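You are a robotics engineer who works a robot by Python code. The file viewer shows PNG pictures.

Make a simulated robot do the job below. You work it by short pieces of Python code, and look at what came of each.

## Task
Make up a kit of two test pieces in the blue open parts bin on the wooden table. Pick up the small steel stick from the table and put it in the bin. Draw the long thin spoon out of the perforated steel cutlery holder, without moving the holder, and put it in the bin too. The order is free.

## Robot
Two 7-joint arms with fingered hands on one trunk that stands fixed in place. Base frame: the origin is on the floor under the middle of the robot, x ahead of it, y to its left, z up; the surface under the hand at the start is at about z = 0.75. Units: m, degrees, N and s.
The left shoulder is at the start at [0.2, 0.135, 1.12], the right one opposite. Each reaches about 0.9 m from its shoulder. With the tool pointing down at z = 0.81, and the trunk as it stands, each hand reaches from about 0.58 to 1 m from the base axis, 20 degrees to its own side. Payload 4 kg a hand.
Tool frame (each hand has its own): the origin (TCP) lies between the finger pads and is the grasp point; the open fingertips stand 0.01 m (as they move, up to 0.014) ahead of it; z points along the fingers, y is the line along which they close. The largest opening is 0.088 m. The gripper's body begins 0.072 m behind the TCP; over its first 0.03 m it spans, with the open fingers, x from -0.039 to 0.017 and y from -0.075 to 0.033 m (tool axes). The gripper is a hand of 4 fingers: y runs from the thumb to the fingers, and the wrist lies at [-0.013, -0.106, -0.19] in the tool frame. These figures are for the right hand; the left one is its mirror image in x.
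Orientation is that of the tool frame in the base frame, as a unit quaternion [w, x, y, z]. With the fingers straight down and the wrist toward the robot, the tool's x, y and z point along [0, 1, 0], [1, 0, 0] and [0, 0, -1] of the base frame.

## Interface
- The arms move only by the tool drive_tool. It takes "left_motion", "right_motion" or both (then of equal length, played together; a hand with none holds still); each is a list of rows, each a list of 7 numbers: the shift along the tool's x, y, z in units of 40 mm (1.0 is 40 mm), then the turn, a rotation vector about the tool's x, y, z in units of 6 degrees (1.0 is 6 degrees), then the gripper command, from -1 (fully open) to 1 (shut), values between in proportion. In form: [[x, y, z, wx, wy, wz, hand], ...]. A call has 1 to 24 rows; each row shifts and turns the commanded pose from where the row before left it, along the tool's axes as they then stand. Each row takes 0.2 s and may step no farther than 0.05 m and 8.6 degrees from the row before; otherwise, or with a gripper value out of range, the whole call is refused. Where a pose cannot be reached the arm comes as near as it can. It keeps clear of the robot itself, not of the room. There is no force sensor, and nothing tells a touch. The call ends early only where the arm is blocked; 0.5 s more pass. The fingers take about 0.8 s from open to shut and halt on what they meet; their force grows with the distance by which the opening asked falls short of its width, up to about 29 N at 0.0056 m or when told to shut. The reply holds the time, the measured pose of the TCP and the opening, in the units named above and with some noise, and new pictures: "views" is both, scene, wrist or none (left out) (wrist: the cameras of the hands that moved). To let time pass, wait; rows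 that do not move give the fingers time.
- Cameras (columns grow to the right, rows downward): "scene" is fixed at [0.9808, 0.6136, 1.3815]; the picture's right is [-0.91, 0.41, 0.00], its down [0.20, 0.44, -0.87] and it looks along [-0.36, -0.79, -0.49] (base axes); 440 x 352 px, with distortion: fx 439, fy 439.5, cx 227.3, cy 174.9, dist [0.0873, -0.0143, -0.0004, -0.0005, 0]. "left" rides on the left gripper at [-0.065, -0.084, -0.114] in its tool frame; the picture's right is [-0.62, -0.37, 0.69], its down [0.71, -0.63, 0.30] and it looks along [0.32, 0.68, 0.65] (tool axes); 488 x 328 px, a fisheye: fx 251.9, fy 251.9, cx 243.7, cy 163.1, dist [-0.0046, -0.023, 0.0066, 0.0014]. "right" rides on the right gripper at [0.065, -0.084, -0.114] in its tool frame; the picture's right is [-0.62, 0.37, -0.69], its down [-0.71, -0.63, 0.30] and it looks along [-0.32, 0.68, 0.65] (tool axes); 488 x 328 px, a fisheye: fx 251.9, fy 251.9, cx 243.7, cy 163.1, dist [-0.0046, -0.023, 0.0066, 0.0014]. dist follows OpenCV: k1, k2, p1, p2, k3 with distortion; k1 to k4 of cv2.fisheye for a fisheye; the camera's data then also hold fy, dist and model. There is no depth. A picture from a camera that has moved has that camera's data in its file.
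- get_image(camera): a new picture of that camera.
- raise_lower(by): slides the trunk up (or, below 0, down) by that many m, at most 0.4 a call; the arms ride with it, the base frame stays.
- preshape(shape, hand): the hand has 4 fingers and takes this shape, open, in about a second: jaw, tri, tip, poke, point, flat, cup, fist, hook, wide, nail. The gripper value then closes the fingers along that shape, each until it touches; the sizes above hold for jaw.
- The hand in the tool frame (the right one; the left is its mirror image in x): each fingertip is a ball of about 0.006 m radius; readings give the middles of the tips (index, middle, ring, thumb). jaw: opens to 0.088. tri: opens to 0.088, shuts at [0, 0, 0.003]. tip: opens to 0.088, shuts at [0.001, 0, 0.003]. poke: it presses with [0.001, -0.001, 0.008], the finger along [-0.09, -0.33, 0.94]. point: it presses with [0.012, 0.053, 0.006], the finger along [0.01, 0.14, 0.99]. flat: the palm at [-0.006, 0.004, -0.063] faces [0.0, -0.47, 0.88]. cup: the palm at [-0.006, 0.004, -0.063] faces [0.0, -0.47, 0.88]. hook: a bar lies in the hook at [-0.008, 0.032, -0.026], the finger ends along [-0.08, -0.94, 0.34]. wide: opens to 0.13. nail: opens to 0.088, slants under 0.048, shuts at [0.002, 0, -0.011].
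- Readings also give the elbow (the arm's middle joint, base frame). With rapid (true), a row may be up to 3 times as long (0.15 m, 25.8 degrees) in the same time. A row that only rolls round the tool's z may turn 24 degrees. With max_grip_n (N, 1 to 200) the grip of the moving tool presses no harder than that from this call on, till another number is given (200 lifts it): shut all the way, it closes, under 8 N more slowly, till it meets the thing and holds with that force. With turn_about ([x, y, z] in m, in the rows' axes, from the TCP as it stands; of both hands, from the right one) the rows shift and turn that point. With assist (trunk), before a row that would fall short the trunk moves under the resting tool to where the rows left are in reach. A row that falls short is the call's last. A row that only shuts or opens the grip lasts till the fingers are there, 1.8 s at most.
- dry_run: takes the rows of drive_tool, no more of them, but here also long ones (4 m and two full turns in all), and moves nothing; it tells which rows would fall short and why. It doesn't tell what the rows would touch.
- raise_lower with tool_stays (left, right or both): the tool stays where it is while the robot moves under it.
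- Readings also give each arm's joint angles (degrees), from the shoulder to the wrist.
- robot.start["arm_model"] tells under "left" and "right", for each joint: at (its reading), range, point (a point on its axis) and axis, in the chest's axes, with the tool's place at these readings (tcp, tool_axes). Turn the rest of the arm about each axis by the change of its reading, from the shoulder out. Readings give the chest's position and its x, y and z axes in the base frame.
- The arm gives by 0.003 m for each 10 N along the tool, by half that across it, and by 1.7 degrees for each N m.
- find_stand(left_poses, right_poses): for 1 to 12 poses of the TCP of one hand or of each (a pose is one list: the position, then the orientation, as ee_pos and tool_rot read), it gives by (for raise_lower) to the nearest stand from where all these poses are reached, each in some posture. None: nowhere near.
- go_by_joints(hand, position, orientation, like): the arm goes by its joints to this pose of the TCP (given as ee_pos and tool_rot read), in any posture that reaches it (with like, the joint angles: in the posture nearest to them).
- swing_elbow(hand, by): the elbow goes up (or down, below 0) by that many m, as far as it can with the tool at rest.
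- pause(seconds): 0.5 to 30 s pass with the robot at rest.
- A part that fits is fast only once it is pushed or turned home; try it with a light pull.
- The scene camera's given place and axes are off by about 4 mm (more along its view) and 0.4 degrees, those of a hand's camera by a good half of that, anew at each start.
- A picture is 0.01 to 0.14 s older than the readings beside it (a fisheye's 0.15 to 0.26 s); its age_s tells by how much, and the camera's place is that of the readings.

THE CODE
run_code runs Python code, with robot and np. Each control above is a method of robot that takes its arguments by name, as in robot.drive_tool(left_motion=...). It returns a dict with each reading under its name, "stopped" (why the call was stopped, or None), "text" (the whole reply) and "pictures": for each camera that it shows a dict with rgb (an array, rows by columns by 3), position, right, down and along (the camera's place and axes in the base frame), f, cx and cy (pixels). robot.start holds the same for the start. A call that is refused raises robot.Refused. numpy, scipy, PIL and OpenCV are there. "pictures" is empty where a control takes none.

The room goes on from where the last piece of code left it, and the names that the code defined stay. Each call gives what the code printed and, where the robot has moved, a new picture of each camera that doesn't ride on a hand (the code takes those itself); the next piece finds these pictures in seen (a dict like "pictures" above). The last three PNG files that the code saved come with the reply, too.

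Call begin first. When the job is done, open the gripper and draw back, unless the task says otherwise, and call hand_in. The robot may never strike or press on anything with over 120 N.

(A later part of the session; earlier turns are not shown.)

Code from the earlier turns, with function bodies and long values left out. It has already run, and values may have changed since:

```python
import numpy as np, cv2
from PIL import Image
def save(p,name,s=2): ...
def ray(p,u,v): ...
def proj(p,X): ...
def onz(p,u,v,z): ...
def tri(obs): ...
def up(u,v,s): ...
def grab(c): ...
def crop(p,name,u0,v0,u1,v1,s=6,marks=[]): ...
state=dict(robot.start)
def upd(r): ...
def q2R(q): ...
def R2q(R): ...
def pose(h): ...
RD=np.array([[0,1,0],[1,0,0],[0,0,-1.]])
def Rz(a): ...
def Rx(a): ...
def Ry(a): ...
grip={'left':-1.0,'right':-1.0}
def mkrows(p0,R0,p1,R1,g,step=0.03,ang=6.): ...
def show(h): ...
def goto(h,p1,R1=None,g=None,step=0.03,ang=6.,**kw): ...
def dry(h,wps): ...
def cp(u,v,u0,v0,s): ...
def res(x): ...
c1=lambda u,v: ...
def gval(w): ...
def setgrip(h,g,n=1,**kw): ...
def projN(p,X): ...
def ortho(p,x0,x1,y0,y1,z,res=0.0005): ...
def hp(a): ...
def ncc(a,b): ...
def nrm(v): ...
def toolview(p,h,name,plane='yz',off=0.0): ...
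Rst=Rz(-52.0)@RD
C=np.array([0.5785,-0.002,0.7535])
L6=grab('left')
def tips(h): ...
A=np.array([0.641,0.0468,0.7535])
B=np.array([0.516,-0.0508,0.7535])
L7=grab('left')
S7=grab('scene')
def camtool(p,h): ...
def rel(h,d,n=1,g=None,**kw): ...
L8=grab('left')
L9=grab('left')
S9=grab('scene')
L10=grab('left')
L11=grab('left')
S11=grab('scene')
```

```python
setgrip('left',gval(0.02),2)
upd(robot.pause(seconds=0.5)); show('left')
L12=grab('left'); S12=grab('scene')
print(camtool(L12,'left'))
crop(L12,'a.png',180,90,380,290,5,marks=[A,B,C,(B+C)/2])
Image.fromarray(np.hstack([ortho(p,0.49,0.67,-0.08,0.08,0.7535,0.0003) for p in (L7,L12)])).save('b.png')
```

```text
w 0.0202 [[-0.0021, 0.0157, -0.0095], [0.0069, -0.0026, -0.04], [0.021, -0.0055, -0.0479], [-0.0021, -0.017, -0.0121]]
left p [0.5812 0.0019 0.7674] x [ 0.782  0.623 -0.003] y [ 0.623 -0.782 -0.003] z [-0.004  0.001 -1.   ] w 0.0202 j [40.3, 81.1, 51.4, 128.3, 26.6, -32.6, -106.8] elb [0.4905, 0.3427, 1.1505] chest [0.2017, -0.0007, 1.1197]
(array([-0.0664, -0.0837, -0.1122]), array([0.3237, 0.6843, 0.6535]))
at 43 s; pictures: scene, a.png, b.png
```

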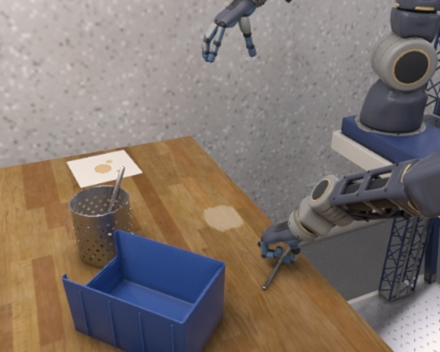

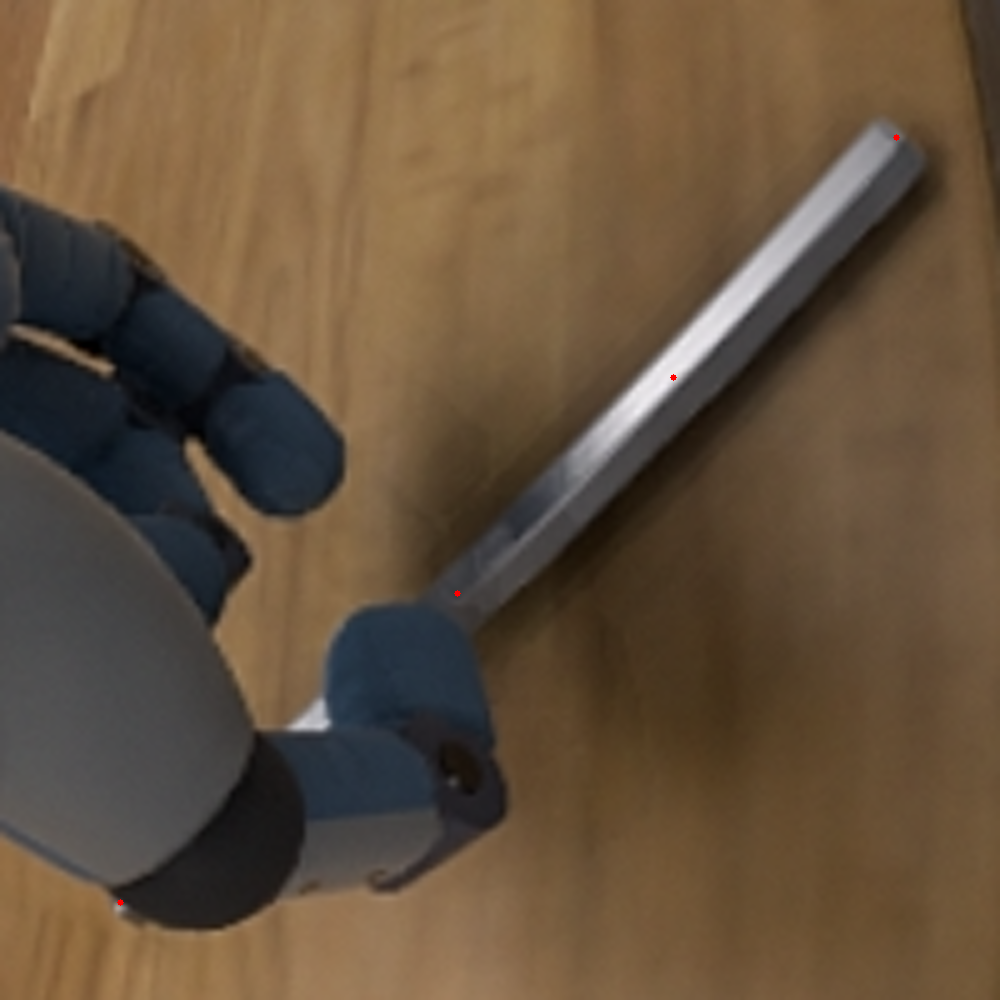

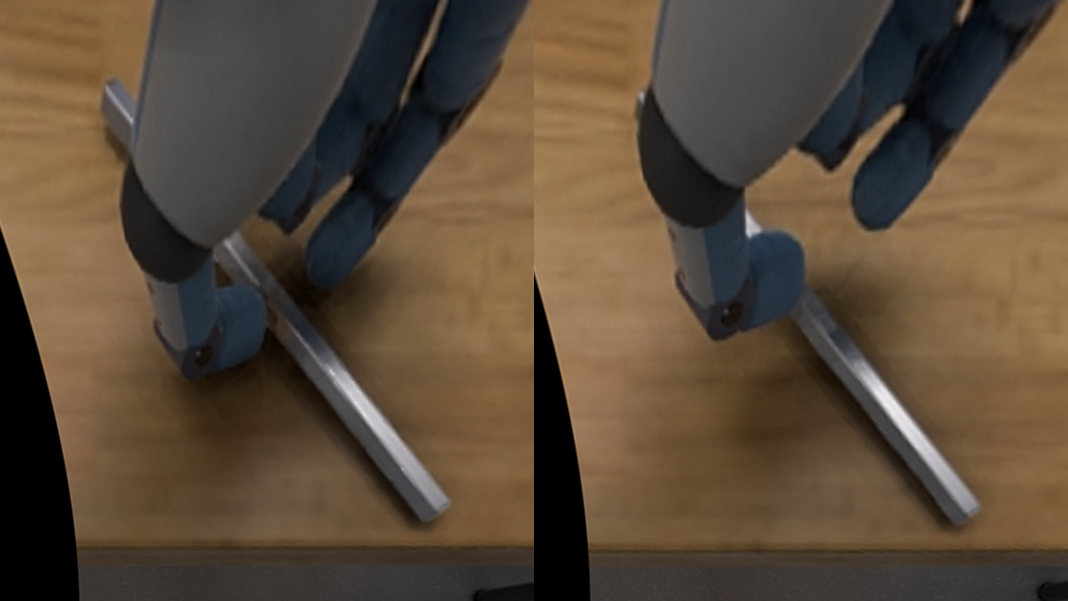

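```python
T3=np.array([0.5802,0.0])
goto('left',[T3[0],T3[1],0.752],Rst,step=0.006)
goto('left',[T3[0],T3[1],0.747],Rst,step=0.003)
rel('left',[0,0,-0.0015]); 
upd(robot.pause(seconds=0.5)); show('left'); print(state['left_fingertips'])
L13=grab('left')
crop(L13,'a.png',160,80,380,300,4)
```

```text
err mm [-2.  -0.1  0.1] deg [-0.2 -0.2 -0.1]
err mm [ 0.6 -1.5 -0.5] deg [-0.2 -0.2 -0.1]
moved mm [-0.5  0.2 -0.9] at [ 0.5803 -0.0013  0.7456] w 0.0202 [[-0.0017, 0.0156, -0.0111], [0.0069, -0.0026, -0.04], [0.021, -0.0055, -0.0479], [-0.0021, -0.017, -0.0121]]
left p [ 0.5804 -0.0013  0.7456] x [0.789 0.615 0.001] y [ 0.615 -0.789  0.004] z [ 0.003 -0.003 -1.   ] w 0.0202 j [39.8, 84.5, 49.9, 126.2, 23.3, -32.8, -106.8] elb [0.4944, 0.3476, 1.1311] chest [0.2017, -0.0007, 1.1197]
[[-0.0017, 0.0156, -0.0111], [0.0069, -0.0026, -0.04], [0.021, -0.0055, -0.0479], [-0.0021, -0.017, -0.0121]]
at 46 s; pictures: scene, a.png
```

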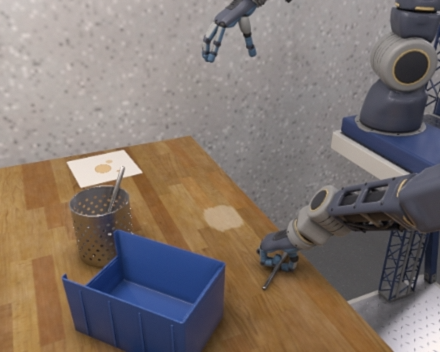

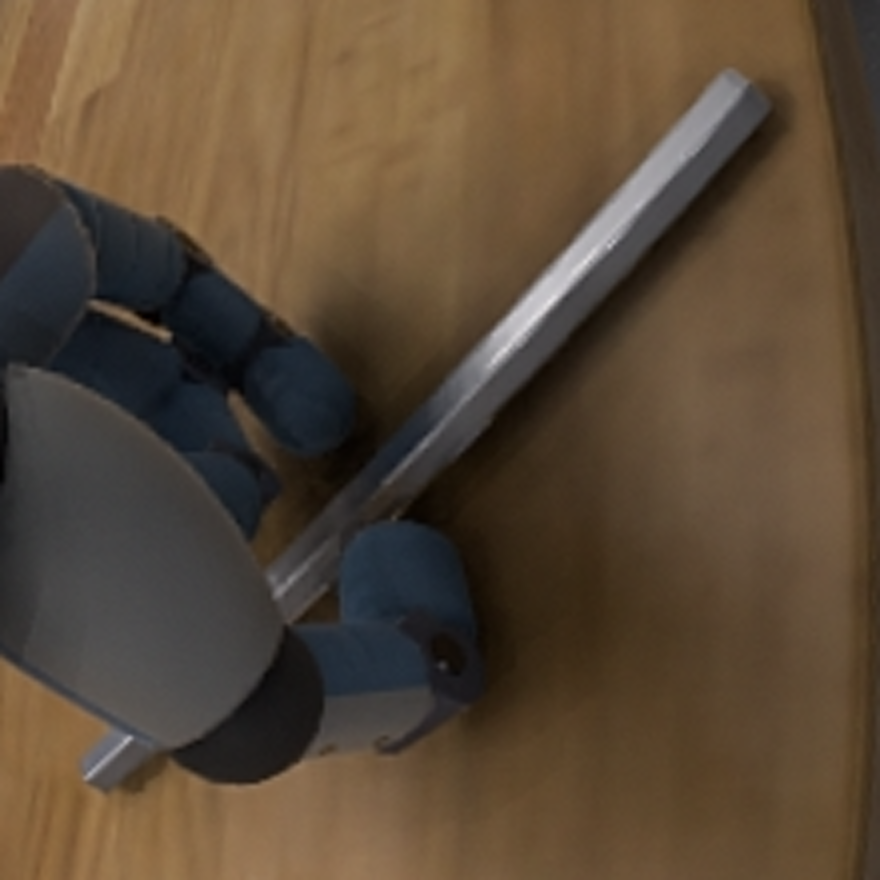

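```python
rel('left',[0,0,-0.001])
setgrip('left',1.0,1,max_grip_n=7)
for i in range(3):
    upd(robot.pause(seconds=0.5)); print(state['left_grip_width'],state['left_fingertips'],state['left_ee_pos'])
L14=grab('left')
crop(L14,'a.png',160,80,380,300,4)
```

```text
moved mm [-0.1  0.2 -0.4] at [ 0.5803 -0.0011  0.7452] w 0.0203 [[-0.0017, 0.0156, -0.0111], [0.0069, -0.0026, -0.04], [0.021, -0.0055, -0.0479], [-0.0021, -0.017, -0.0121]]
w 0.0075 [[-0.003, 0.0068, -0.0105], [0.0069, -0.0026, -0.04], [0.021, -0.0055, -0.0479], [-0.0024, -0.0134, -0.0115]]
0.0053 [[-0.003, 0.0051, -0.0105], [0.0073, -0.0031, -0.0427], [0.0216, -0.0059, -0.0495], [-0.0021, -0.0121, -0.0117]] [0.5797, -0.0007, 0.7452]
0.0048 [[-0.0043, 0.0058, -0.0117], [0.0061, -0.0029, -0.0455], [0.0212, -0.0062, -0.0518], [-0.0021, -0.0121, -0.0117]] [0.58, -0.0008, 0.7455]
0.0047 [[-0.0043, 0.0058, -0.0117], [0.0061, -0.0029, -0.0455], [0.0212, -0.0062, -0.0518], [-0.0021, -0.0121, -0.0117]] [0.5799, -0.0008, 0.7455]
at 49 s; pictures: scene, a.png
```

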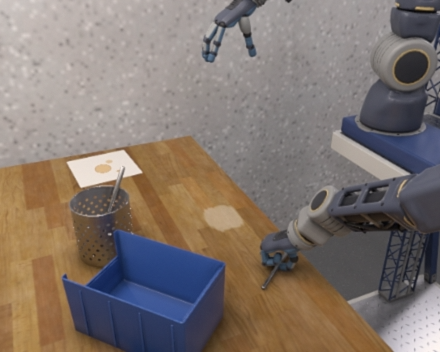

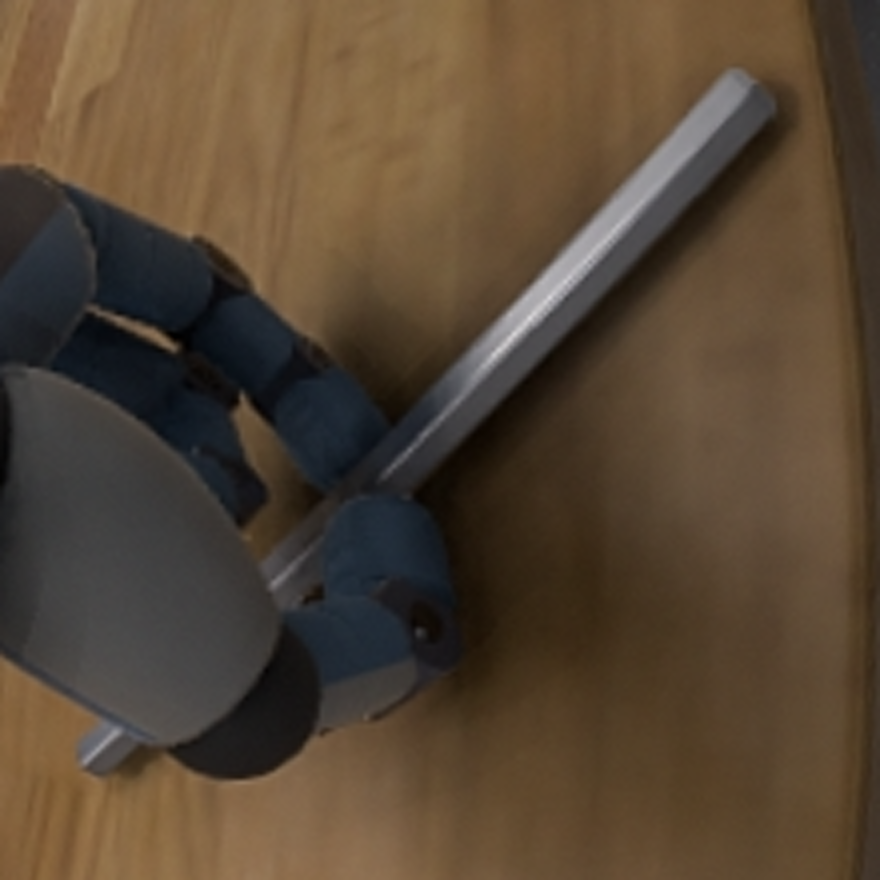

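```python
rel('left',[0,0,0.005],5)
rel('left',[0,0,0.012],4)
upd(robot.pause(seconds=0.5))
L15=grab('left'); S15=grab('scene')
crop(L15,'a.png',160,80,380,300,4)
crop(S15,'c.png',240,200,340,300,8)
```

```text
moved mm [1.3 0.5 2.9] at [ 0.5812 -0.0003  0.7484] w 0.0022 [[-0.003, 0.005, -0.0086], [0.007, -0.0018, -0.0481], [0.0205, -0.0043, -0.054], [-0.0021, -0.0114, -0.011]]
moved mm [-1.4 -0.6 12.6] at [ 0.5798 -0.0009  0.761 ] w 0.0022 [[-0.003, 0.005, -0.0086], [0.007, -0.0018, -0.0481], [0.0205, -0.0043, -0.054], [-0.0022, -0.0108, -0.0114]]
at 52 s; pictures: scene, a.png, c.png
```

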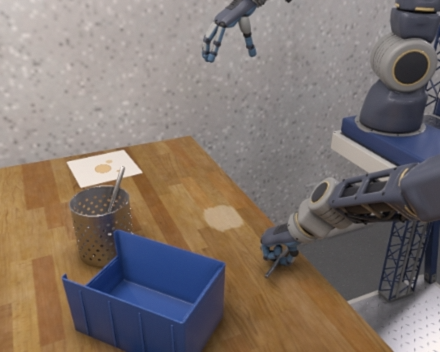

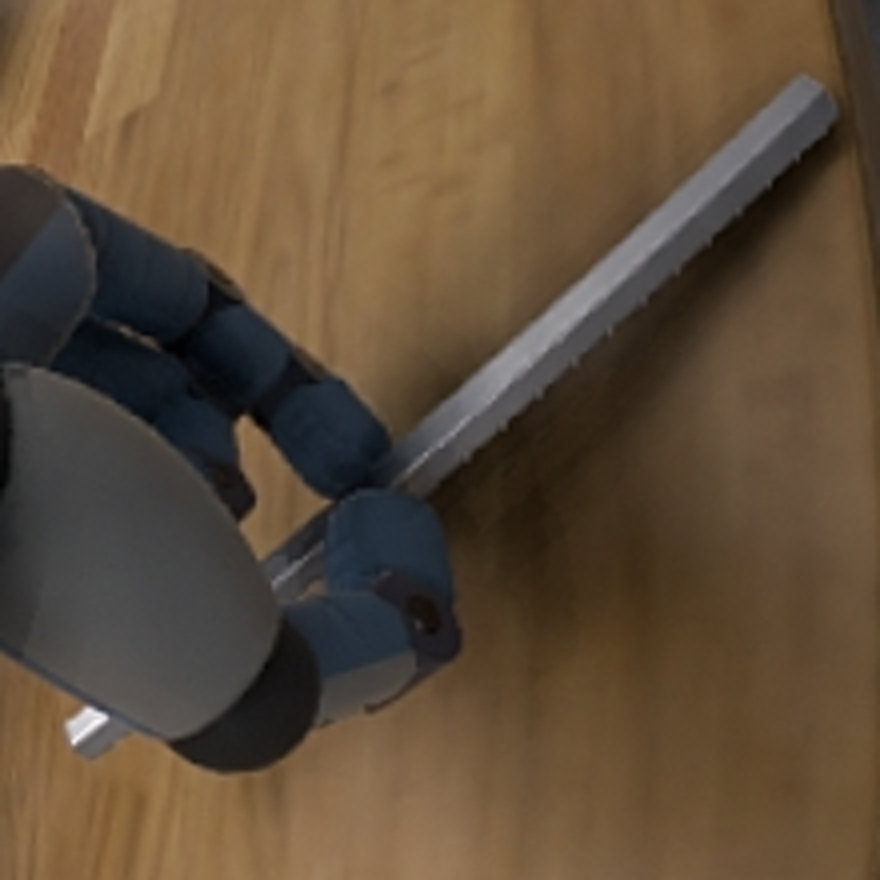

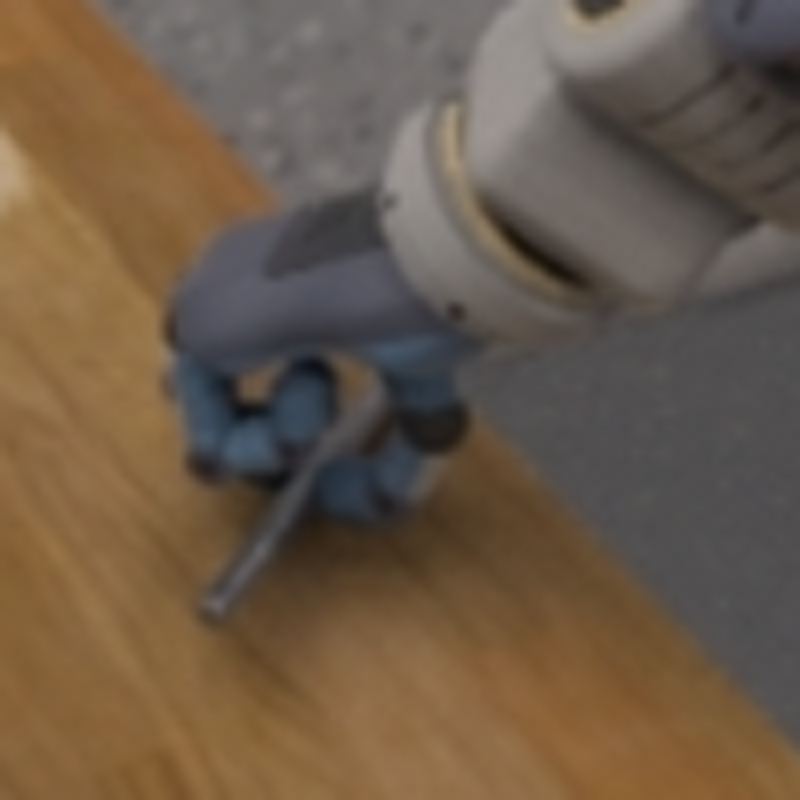

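```python
P,R=pose('left')
a,_=tri([(L15,*cp(80,738,160,80,4)),(S15,*cp(209,614,240,200,8))]); print(a,_,R.T@(a-P))
a0,_=tri([(L13,*cp(92,772,160,80,4)),(S12,*cp(0,0,0,0,1))]) if False else (None,None)
a7,_=tri([(L7,*cp(32,912,180,90,5)),(S7,*cp(199,708,240,200,8))]); print('ref',a7,_)
o,d=ray(L15,*cp(820,95,160,80,4))
for t in np.arange(0.125,0.165,0.005):
    b=o+t*d; print(b,np.linalg.norm(b-a),R.T@((a+b)/2-P))
```

```text
[0.6335 0.0388 0.7777] [array([-1.4, -2.1]), array([0.7, 0.7])] [ 0.0662  0.0001 -0.0165]
ref [0.6395 0.0459 0.7557] [array([-1.1, -1.7]), array([0.6, 0.6])]
[ 0.5046 -0.0434  0.7717] 0.15304362464023402 [-0.01   -0.0071 -0.0139]
[ 0.5057 -0.0461  0.7677] 0.15382259414587415 [-0.0104 -0.0057 -0.0118]
[ 0.5068 -0.0488  0.7636] 0.15475926433177362 [-0.0108 -0.0043 -0.0098]
[ 0.5079 -0.0515  0.7595] 0.15585079185957718 [-0.0112 -0.0028 -0.0078]
[ 0.5089 -0.0543  0.7555] 0.1570939488013549 [-0.0116 -0.0014 -0.0058]
[ 0.51   -0.057   0.7514] 0.15848516705593677 [-0.012  -0.     -0.0037]
[ 0.5111 -0.0597  0.7474] 0.16002058493673124 [-0.0124  0.0014 -0.0017]
[ 0.5122 -0.0624  0.7433] 0.16169609466600945 [-0.0128  0.0028  0.0003]
[ 0.5133 -0.0651  0.7392] 0.16350738960971936 [-0.0133  0.0042  0.0023]
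at 52 s; pictures: none, as the robot has not moved
```

```python
print('B before lift',onz(L14,*cp(757,90,160,80,4),0.7535),'A',onz(L14,*cp(90,760,160,80,4),0.7535))
upd(robot.pause(seconds=1.5)); L16=grab('left')
rel('left',[0.004,0.003,0.008],4)
upd(robot.pause(seconds=0.5)); L17=grab('left'); R17=grab('right')
crop(L16,'a.png',160,80,380,300,4)
crop(L17,'b.png',160,80,380,300,4)
crop(R17,'c.png',0,60,100,210,6)
```

```text
B before lift [ 0.5151 -0.0505  0.7535] A [0.6428 0.0442 0.7535]
moved mm [3.5 4.  7.9] at [0.5848 0.0023 0.7688] w 0.0022 [[-0.003, 0.005, -0.0086], [0.007, -0.0018, -0.0481], [0.0205, -0.0043, -0.054], [-0.0022, -0.0108, -0.0114]]
at 55 s; pictures: scene, a.png, b.png, c.png
```

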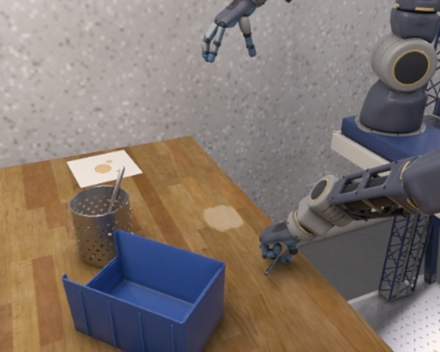

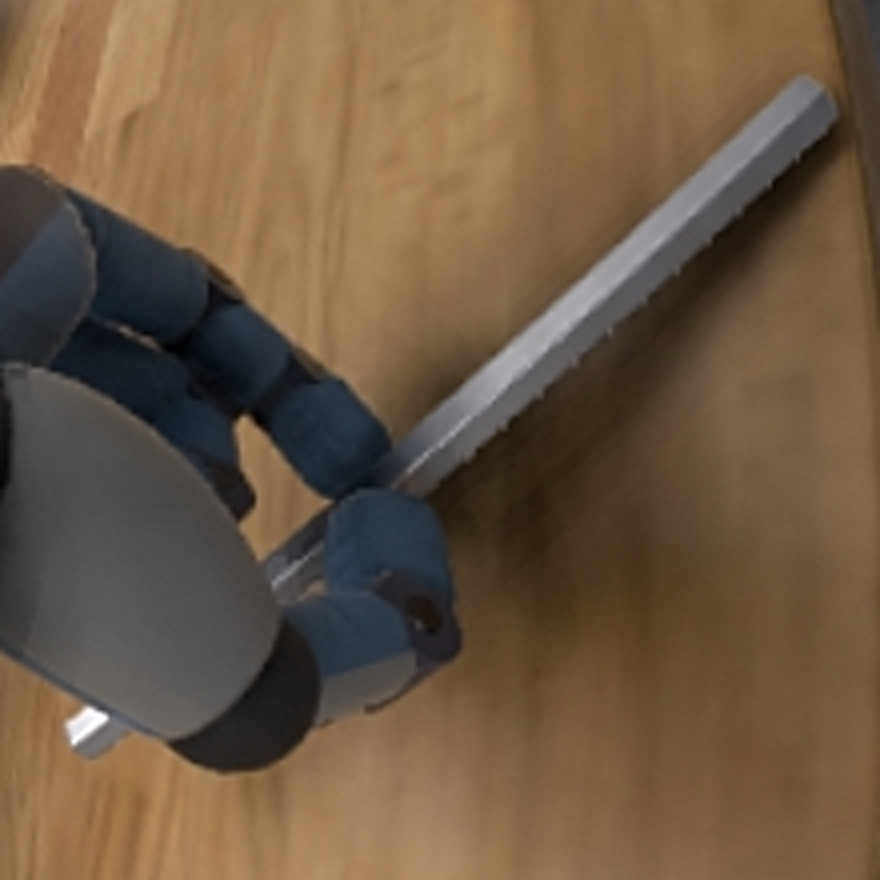

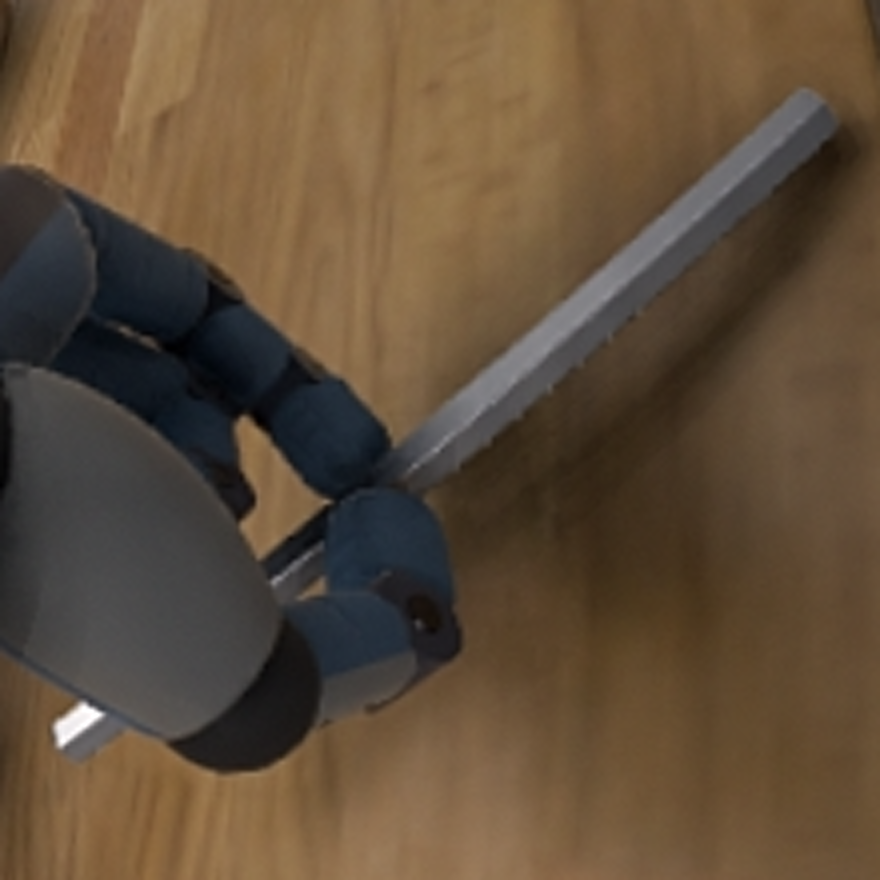

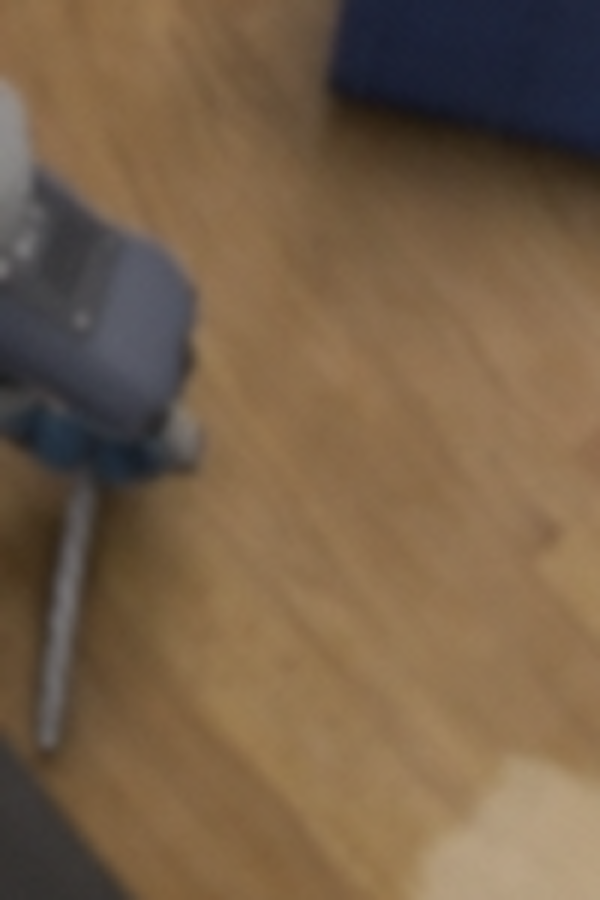

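```python
rel('left',[0.016,0.012,-0.004],5)
rel('left',[0.008,0.006,-0.012],5)
goto('left',[pose('left')[0][0],pose('left')[0][1],0.7475],Rst,step=0.002)
upd(robot.pause(seconds=0.5)); L18=grab('left')
crop(L18,'a.png',160,80,380,300,4)
```

```text
moved mm [16.7 11.7 -3.2] at [0.6014 0.014  0.7654] w 0.0022 [[-0.003, 0.005, -0.0086], [0.007, -0.0018, -0.0481], [0.0205, -0.0043, -0.054], [-0.0022, -0.0108, -0.0114]]
moved mm [  9.6   5.  -12.7] at [0.611  0.019  0.7527] w 0.0021 [[-0.0031, 0.0062, -0.0098], [0.0069, -0.0007, -0.0493], [0.0211, -0.0038, -0.0542], [-0.0013, -0.0103, -0.0108]]
err mm [-0.8  1.9  0.9] deg [0.4 0.1 0.1]
at 59 s; pictures: scene, a.png
```

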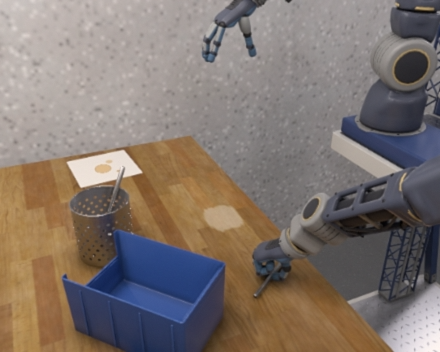

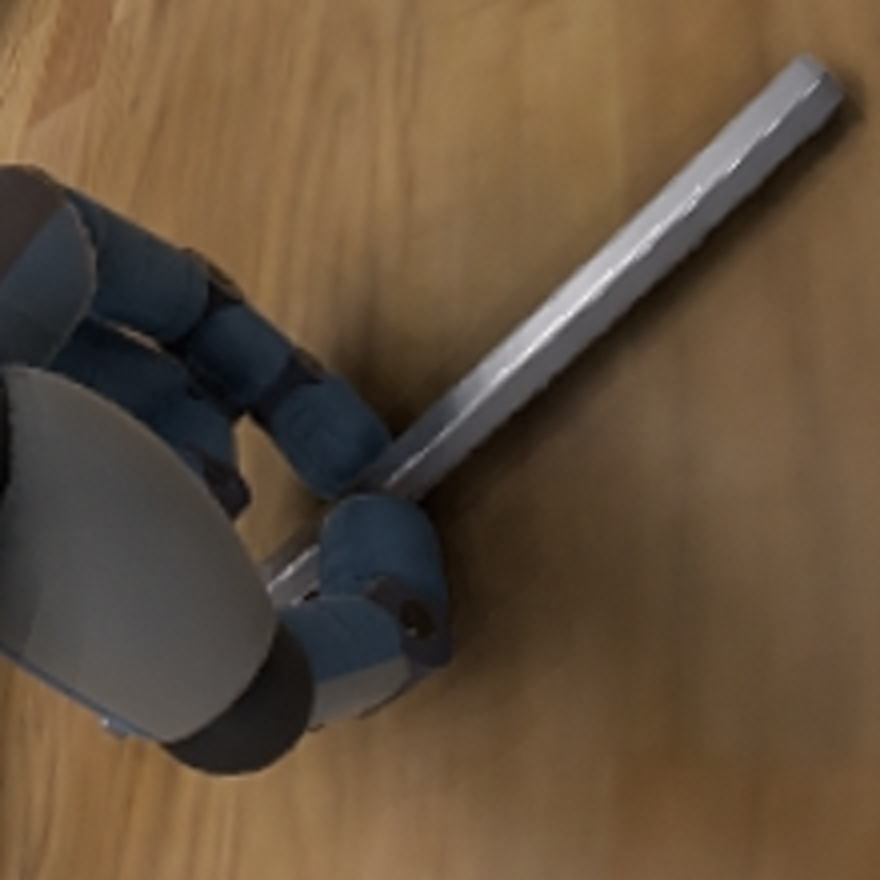

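```python
rel('left',[0,0,-0.001])
setgrip('left',gval(0.02),3)
upd(robot.pause(seconds=0.5))
rel('left',[0,0,0.02],4)
rel('left',[0,0,0.04],2)
upd(robot.preshape(shape='tri',hand='left'))
upd(robot.pause(seconds=0.5)); L19=grab('left')
setgrip('left',gval(0.022),3)
upd(robot.pause(seconds=0.5)); L20=grab('left'); show('left')
crop(L19,'a.png',200,100,400,300,4)
crop(L20,'b.png',200,100,400,300,4)
```

```text
moved mm [-0.4 -1.9 -1.1] at [0.6096 0.0191 0.7475] w 0.0022 [[-0.0031, 0.0062, -0.0098], [0.0069, -0.0007, -0.0493], [0.0211, -0.0038, -0.0542], [-0.0009, -0.0095, -0.0117]]
w 0.0207 [[-0.0019, 0.0161, -0.0102], [0.0067, -0.0043, -0.04], [0.0207, -0.0061, -0.0467], [-0.002, -0.0172, -0.0118]]
moved mm [-0.5  1.5 20.3] at [0.6092 0.0208 0.7674] w 0.0207 [[-0.0019, 0.0161, -0.0102], [0.0067, -0.0043, -0.04], [0.0207, -0.0061, -0.0467], [-0.002, -0.0172, -0.0118]]
moved mm [-1.9  0.1 41.5] at [0.6073 0.0209 0.8089] w 0.0207 [[-0.0019, 0.0161, -0.0102], [0.0067, -0.0043, -0.04], [0.0207, -0.0061, -0.0467], [-0.002, -0.0172, -0.0118]]
w 0.0219 [[-0.007, 0.0165, 0.0032], [0.0067, 0.0169, 0.0032], [0.0207, -0.0061, -0.0467], [-0.0003, -0.0178, 0.0037]]
left p [0.6073 0.0209 0.8087] x [ 0.787  0.617 -0.001] y [ 0.617 -0.787 -0.009] z [-0.006  0.006 -1.   ] w 0.0214 j [40.3, 70.7, 51.4, 126.7, 33.5, -23.1, -107.6] elb [0.4826, 0.3381, 1.2174] chest [0.2011, 0.0004, 1.119]
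at 68 s; pictures: scene, a.png, b.png
```

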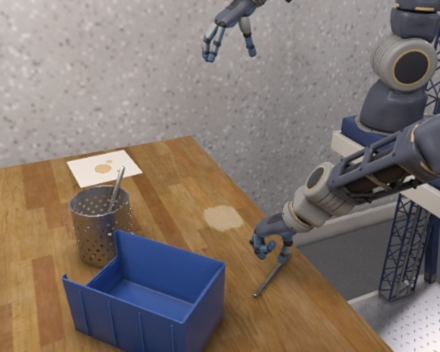

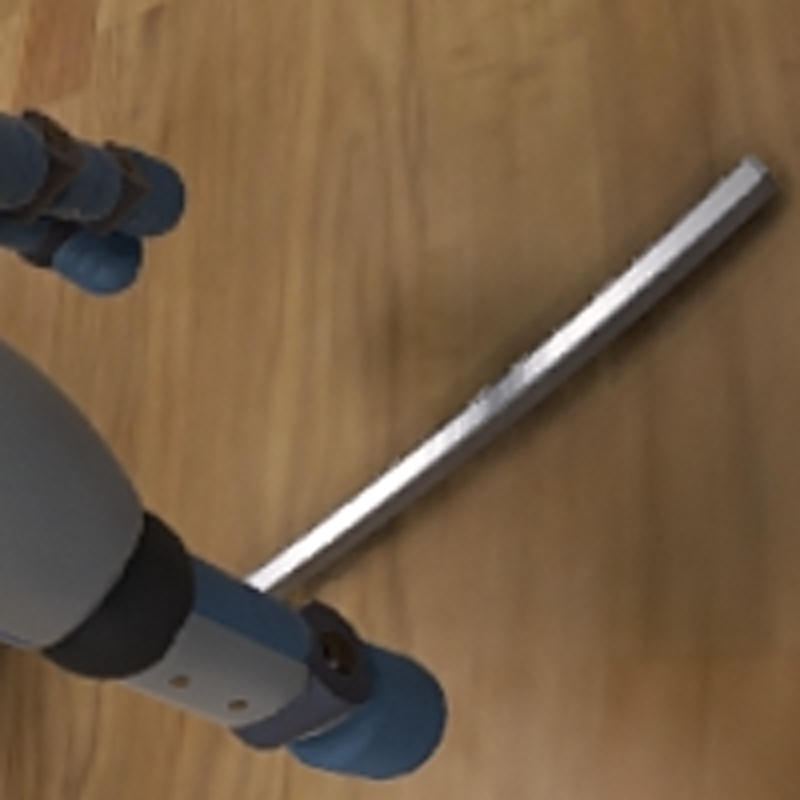

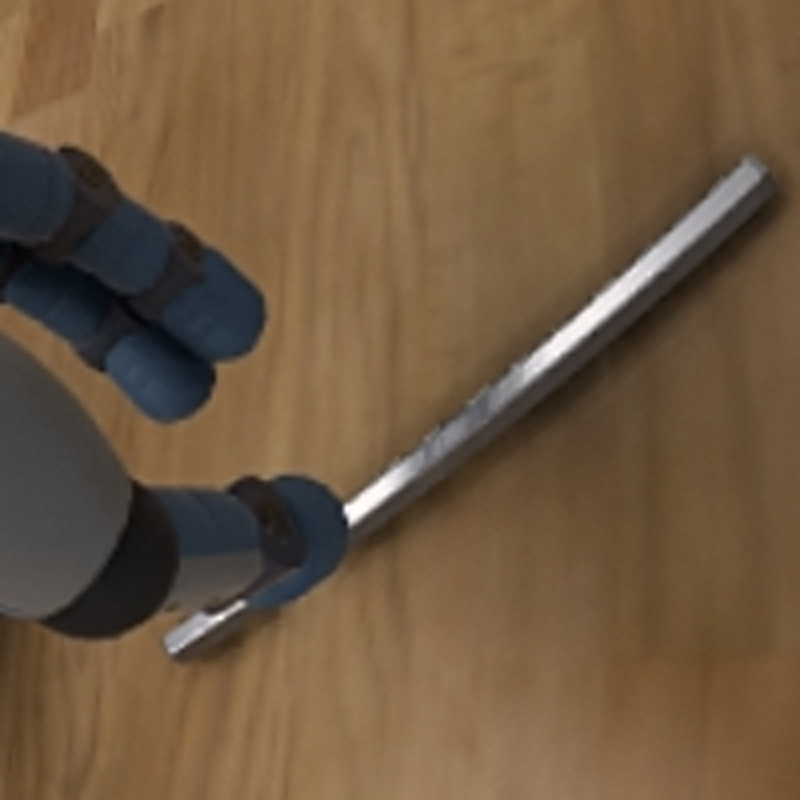

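```python
A=onz(L20,*cp(171,648,200,100,4),0.7535); B=onz(L20,*cp(765,172,200,100,4),0.7535)
C=(A+B)/2; ang=np.degrees(np.arctan2(*(A-B)[[1,0]])); print(A,B,C,np.linalg.norm(A-B),ang)
Rst=Rz(ang-90)@RD
goto('left',[C[0],C[1],0.78],Rst,step=0.01)
goto('left',[C[0],C[1],0.763],Rst,step=0.005)
upd(robot.pause(seconds=0.5)); L21=grab('left'); show('left'); tp=tips('left'); print(tp)
crop(L21,'a.png',160,80,380,300,4,marks=[A,B,C,tp[0],tp[1],tp[3]])
```

```text
[0.6668 0.058  0.7535] [ 0.5337 -0.0266  0.7535] [0.6002 0.0157 0.7535] 0.15776158637729742 32.455686830116214
err mm [ 2.3  0.3 -1.2] deg [-0.4 -0.1 -0. ]
err mm [ 0.4 -0.1 -0.6] deg [ 0.  -0.1 -0. ]
left p [0.6006 0.0156 0.7625] x [0.846 0.534 0.004] y [ 0.534 -0.846  0.001] z [ 0.004  0.001 -1.   ] w 0.0214 j [39.1, 77.6, 47.8, 123.3, 26.3, -21.4, -110.4] elb [0.4947, 0.3379, 1.174] chest [0.2012, 0.0004, 1.119]
[[ 0.6035 -0.0021  0.7593]
 [ 0.6153  0.0049  0.7593]
 [ 0.6147  0.0318  0.8093]
 [ 0.5909  0.0305  0.7588]]
at 71 s; pictures: scene, a.png
```

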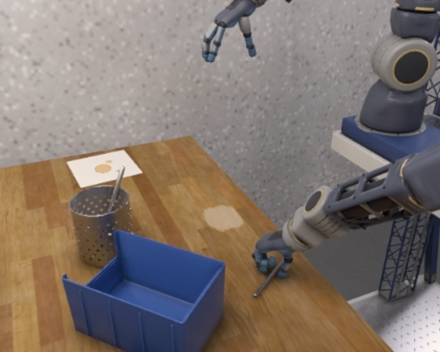

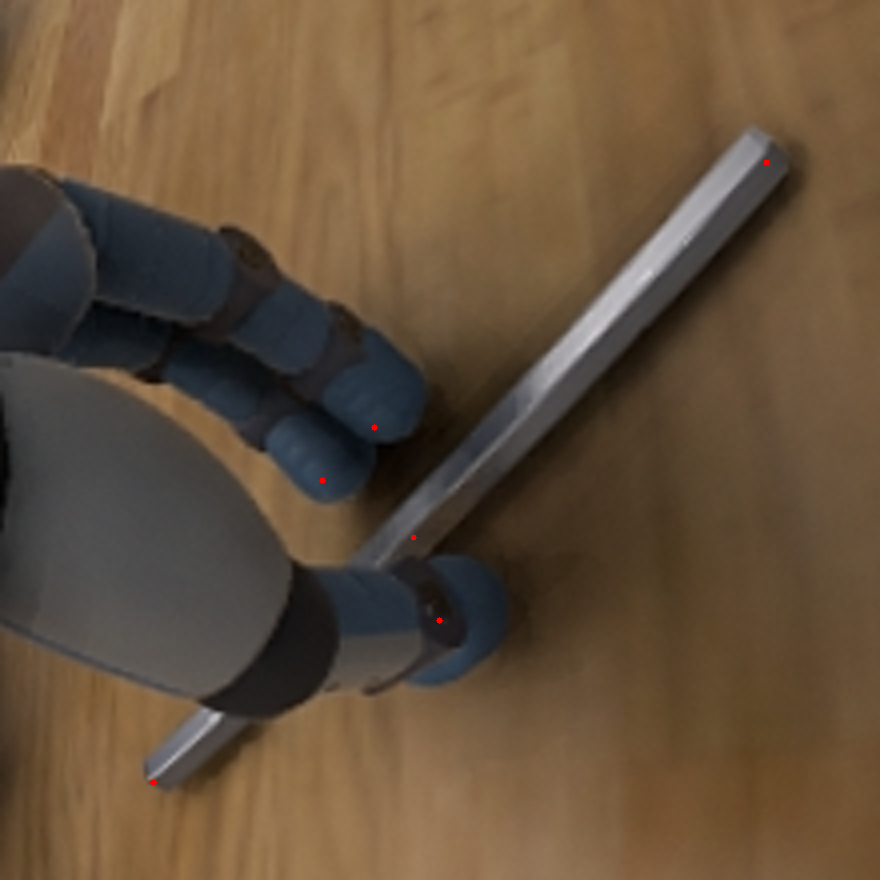

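```python
rel('left',[0,0,-0.003],2); rel('left',[0,0,-0.0012])
setgrip('left',1.0,1,max_grip_n=10)
for i in range(3):
    upd(robot.pause(seconds=0.5)); print(state['left_grip_width'],state['left_fingertips'],state['left_ee_pos'])
L22=grab('left')
crop(L22,'a.png',160,80,380,300,4)
```

```text
moved mm [-1.3 -0.7 -3.2] at [0.5993 0.0149 0.7593] w 0.0214 [[-0.007, 0.0165, 0.0032], [0.0067, 0.0169, 0.0032], [0.0207, -0.0061, -0.0467], [-0.0003, -0.0178, 0.0037]]
moved mm [-0.2 -0.1 -0.3] at [0.5991 0.0148 0.759 ] w 0.0231 [[-0.007, 0.0165, 0.0032], [0.0076, 0.0164, 0.0036], [0.0207, -0.0061, -0.0467], [0.0, -0.0184, 0.0006]]
w 0.0077 [[-0.0073, 0.0121, 0.0048], [0.0074, 0.0081, 0.004], [0.0207, -0.0061, -0.0467], [0.0, -0.012, 0.0028]]
0.0037 [[-0.0082, 0.0065, 0.0044], [0.0068, 0.005, 0.0035], [0.0207, -0.0061, -0.0467], [0.0, -0.01, 0.0022]] [0.6008, 0.0132, 0.7597]
0.0032 [[-0.0074, 0.0059, 0.0027], [0.0068, 0.005, 0.0035], [0.0213, -0.0053, -0.05], [-0.0001, -0.0091, 0.0018]] [0.5996, 0.0157, 0.759]
0.0032 [[-0.0074, 0.0059, 0.0027], [0.0068, 0.005, 0.0035], [0.0205, -0.0049, -0.0506], [-0.0001, -0.0091, 0.0018]] [0.5996, 0.0157, 0.759]
at 75 s; pictures: scene, a.png
```

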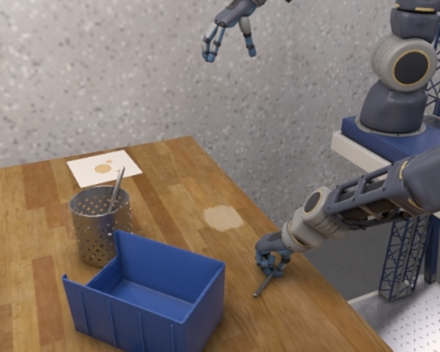

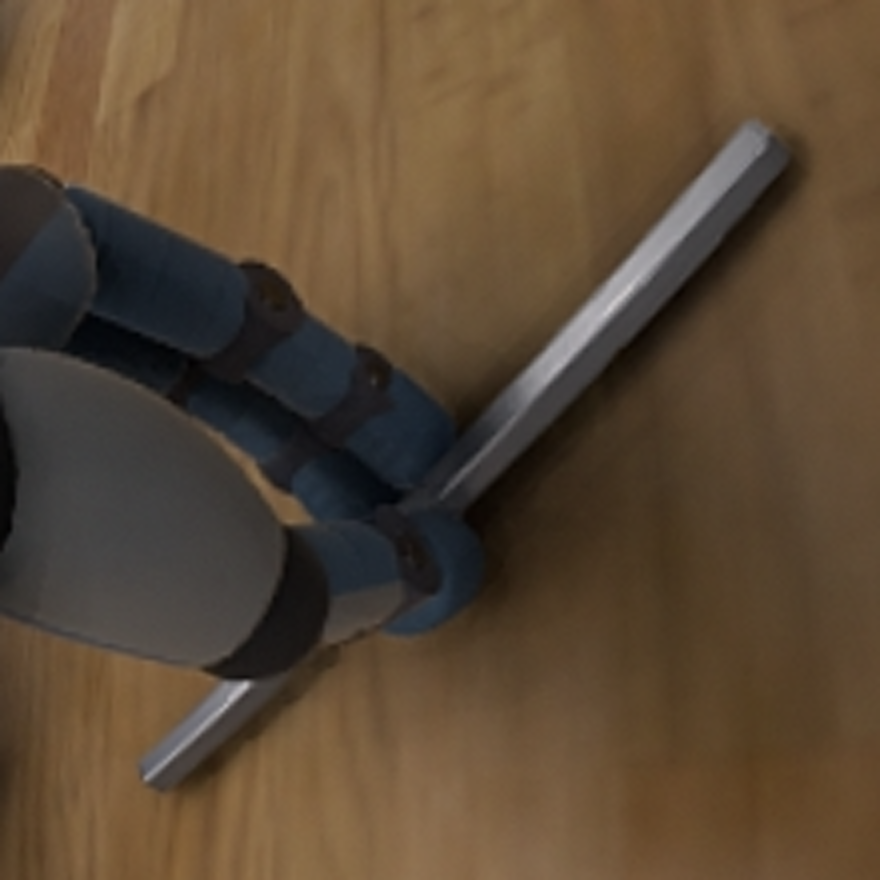

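```python
rel('left',[0,0,0.005],5)
rel('left',[0,0,0.012],4)
upd(robot.pause(seconds=0.5))
L23=grab('left'); S23=grab('scene')
crop(L23,'a.png',160,80,380,300,4)
crop(S23,'c.png',230,210,330,310,8)
```

```text
moved mm [ 0.2 -0.3  3.8] at [0.5998 0.0154 0.7628] w 0.0021 [[-0.0074, 0.0059, 0.0027], [0.0083, 0.0054, 0.003], [0.0205, -0.0049, -0.0506], [0.0, -0.008, 0.002]]
moved mm [ 1.   0.7 14.8] at [0.6008 0.0161 0.7776] w 0.0 [[-0.0086, 0.0033, 0.0034], [0.0074, 0.0012, 0.0024], [0.0213, -0.0034, -0.0537], [-0.0012, -0.0014, 0.0008]]
at 78 s; pictures: scene, a.png, c.png
```

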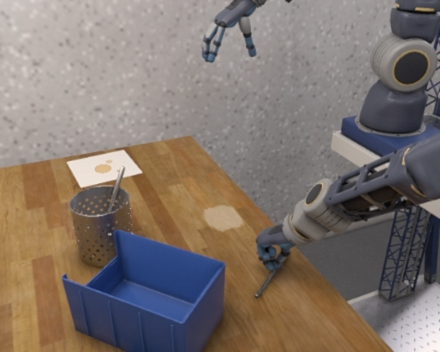

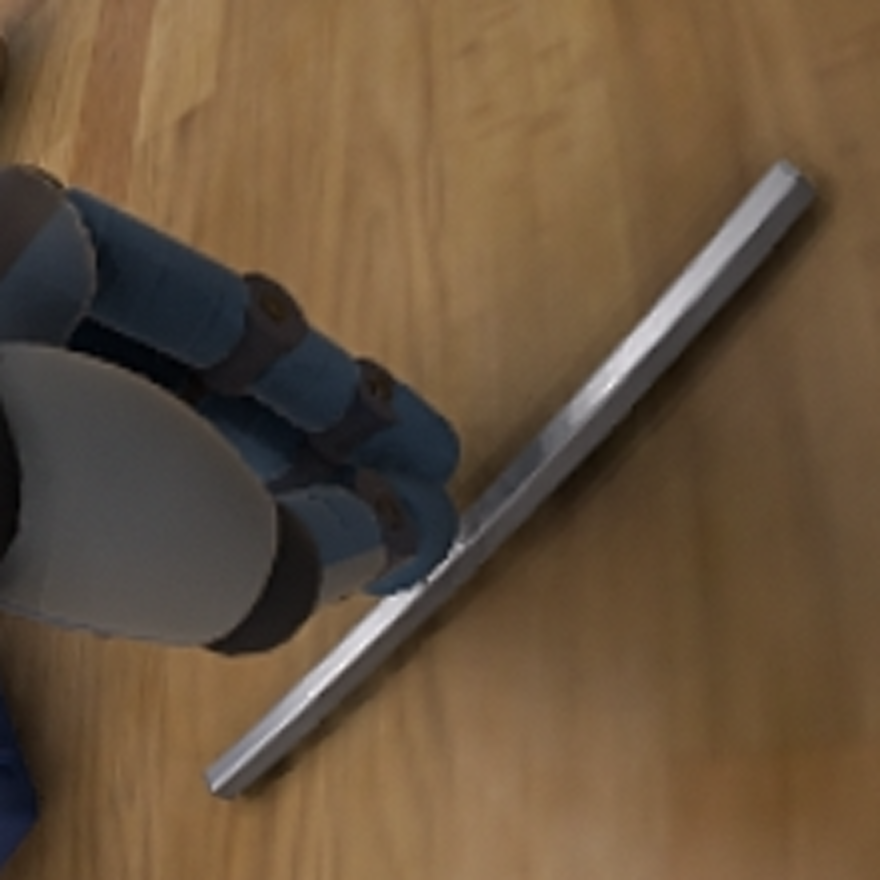

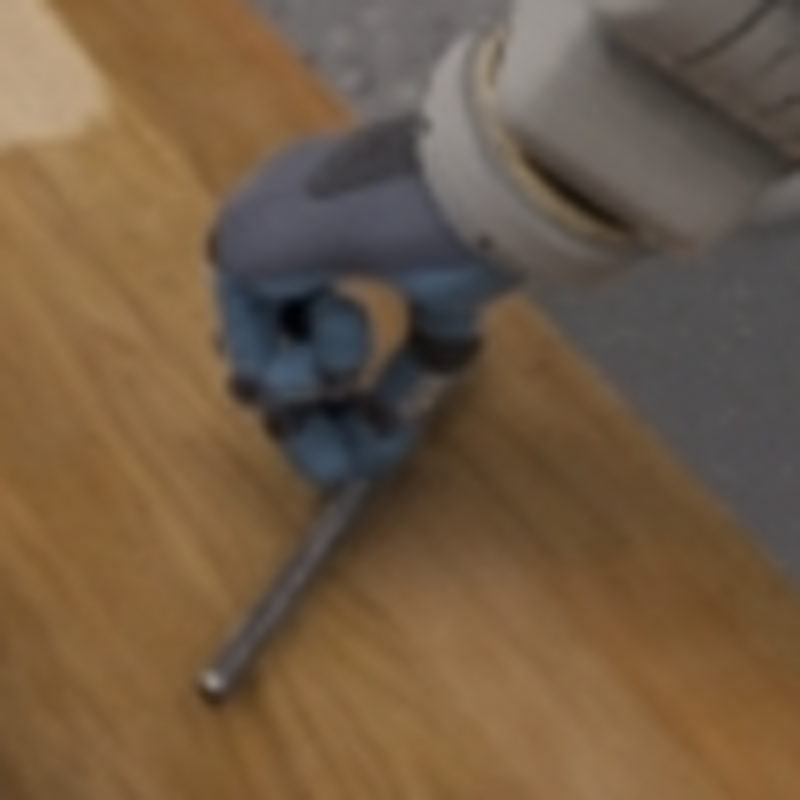

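```python
A=onz(L23,*cp(217,785,160,80,4),0.7535); B=onz(L23,*cp(800,178,160,80,4),0.7535)
C=(A+B)/2; ang=np.degrees(np.arctan2(*(A-B)[[1,0]])); print(A,B,C,np.linalg.norm(A-B),ang)
Rst=Rz(ang-90)@RD
rel('left',[0,0,0.02],2)
upd(robot.preshape(shape='nail',hand='left')); setgrip('left',gval(0.019),3)
T=C+0.0025*Rst[:,0]+0.002*Rst[:,1]
goto('left',[T[0],T[1],0.77],Rst,step=0.01)
goto('left',[T[0],T[1],0.749],Rst,step=0.005)
upd(robot.pause(seconds=0.5)); L24=grab('left'); show('left'); tp=tips('left'); print(tp)
crop(L24,'a.png',160,80,380,300,4,marks=[A,B,C,tp[0],tp[3]])
```

```text
[0.6651 0.0586 0.7535] [ 0.5332 -0.0306  0.7535] [0.5991 0.014  0.7535] 0.15929481252545716 34.08432780845232
moved mm [-0.7 -1.3 17.8] at [0.6    0.0148 0.7953] w 0.0 [[-0.0068, 0.0045, 0.0027], [0.0074, 0.0012, 0.0019], [0.0206, -0.0042, -0.0564], [-0.0012, -0.0014, 0.0008]]
w 0.0185 [[-0.0017, 0.0146, -0.0101], [0.0075, -0.0031, -0.04], [0.0213, -0.0064, -0.0468], [-0.0016, -0.0159, -0.012]]
err mm [-1.3  1.4 -0.9] deg [0.1 0.  0.1]
err mm [ 2.1 -1.1  0.8] deg [0.2 0.1 0.1]
left p [0.6044 0.0126 0.7499] x [0.827 0.562 0.001] y [ 0.562 -0.827 -0.002] z [-0.001  0.002 -1.   ] w 0.0185 j [38.7, 79.8, 47.9, 121.9, 26.7, -23.2, -110.3] elb [0.4968, 0.3379, 1.1556] chest [0.2027, 0.0016, 1.1178]
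[[ 0.612  -0.002   0.76  ]
 [ 0.6089  0.0193  0.7899]
 [ 0.6185  0.0298  0.7967]
 [ 0.5941  0.0248  0.7619]]
at 84 s; pictures: scene, a.png
```

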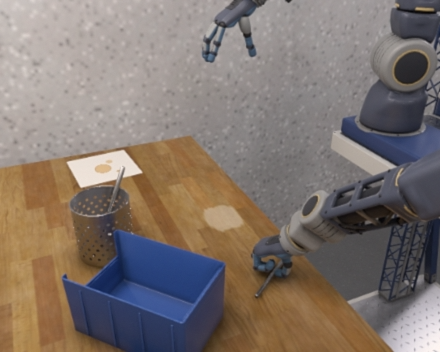

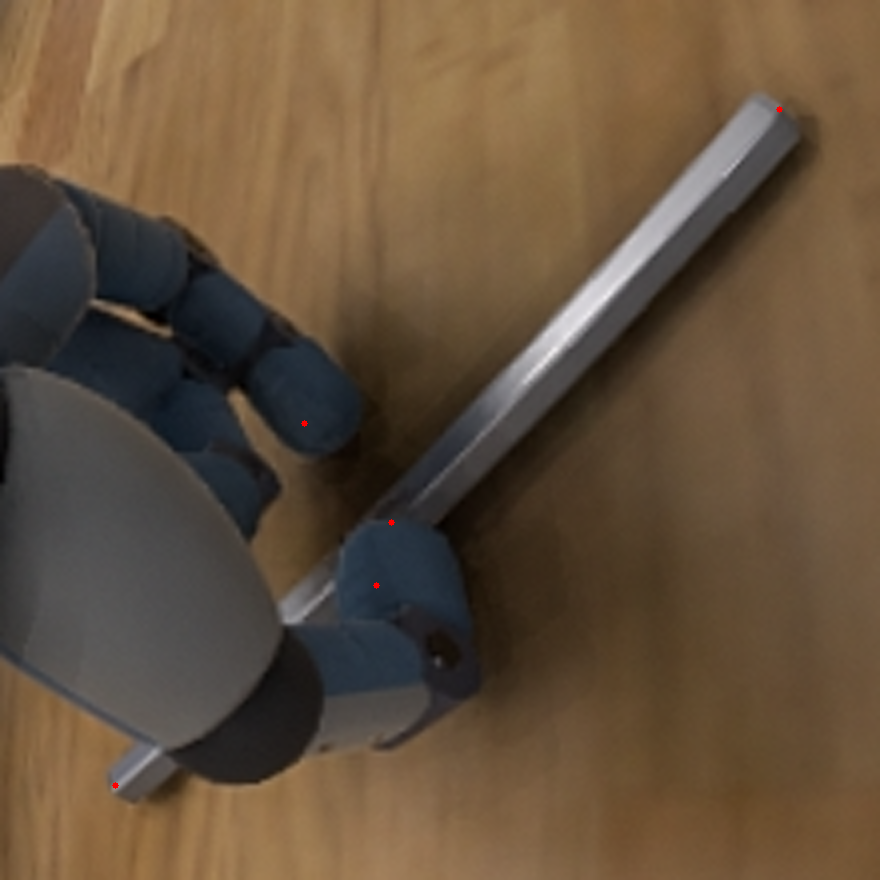

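```python
def toolcam(h,p):
    sx=-1 if h=='left' else 1
    al=nrm([-0.3245*sx,0.6838,0.6533]); ri=nrm([-0.6213,0.3695*sx,-0.691*sx]); ri=nrm(ri-al*(ri@al)); dn=np.cross(al,ri)
    q=dict(p); q.update(position=np.array([0.065*sx,-0.084,-0.114]),along=al,right=ri,down=dn); return q
def sticktool(p,ua,ub,z):
    q=toolcam('left',p); a=onz(q,*cp(*ua,160,80,4),z); b=onz(q,*cp(*ub,160,80,4),z); print('A',a,'B',b,'mid',(a+b)/2,'len',np.linalg.norm(a-b))
sticktool(L14,(90,760),(757,90),-0.008)
sticktool(L18,(115,728),(825,75),-0.006)
sticktool(L24,(120,790),(783,113),-0.004)
P,R=pose('left')
rel('left',-0.001*R[:,0]-0.002*R[:,1]+[0,0,-0.002],2)
rel('left',[0,0,-0.002],2)
rel('left',[0,0,-0.0015],2)
upd(robot.pause(seconds=0.5)); L25=grab('left')
crop(L25,'a.png',160,80,380,300,4)
```

```text
A [ 0.0775  0.0014 -0.008 ] B [-0.0824 -0.0025 -0.008 ] mid [-0.0024 -0.0005 -0.008 ] len 0.15995799856960188
A [ 0.0698  0.0044 -0.006 ] B [-0.0899 -0.0077 -0.006 ] mid [-0.0101 -0.0016 -0.006 ] len 0.160158835963136
A [ 0.0764 -0.0055 -0.004 ] B [-0.0827 -0.0051 -0.004 ] mid [-0.0031 -0.0053 -0.004 ] len 0.15909432185619607
moved mm [-2.3  1.  -1.6] at [0.6021 0.0136 0.7483] w 0.0185 [[-0.0019, 0.0163, -0.0101], [0.0075, -0.0031, -0.04], [0.0213, -0.0064, -0.0468], [-0.0016, -0.0159, -0.012]]
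moved mm [-1.6  0.9 -1.1] at [0.6005 0.0145 0.7472] w 0.0185 [[-0.0019, 0.0163, -0.0101], [0.0075, -0.0031, -0.04], [0.0213, -0.0064, -0.0468], [-0.0016, -0.0159, -0.012]]
moved mm [ 0.1 -0.1 -1.5] at [0.6006 0.0144 0.7457] w 0.0189 [[-0.002, 0.0149, -0.0116], [0.0075, -0.0031, -0.04], [0.0213, -0.0064, -0.0468], [-0.0016, -0.0159, -0.012]]
at 87 s; pictures: scene, a.png
```

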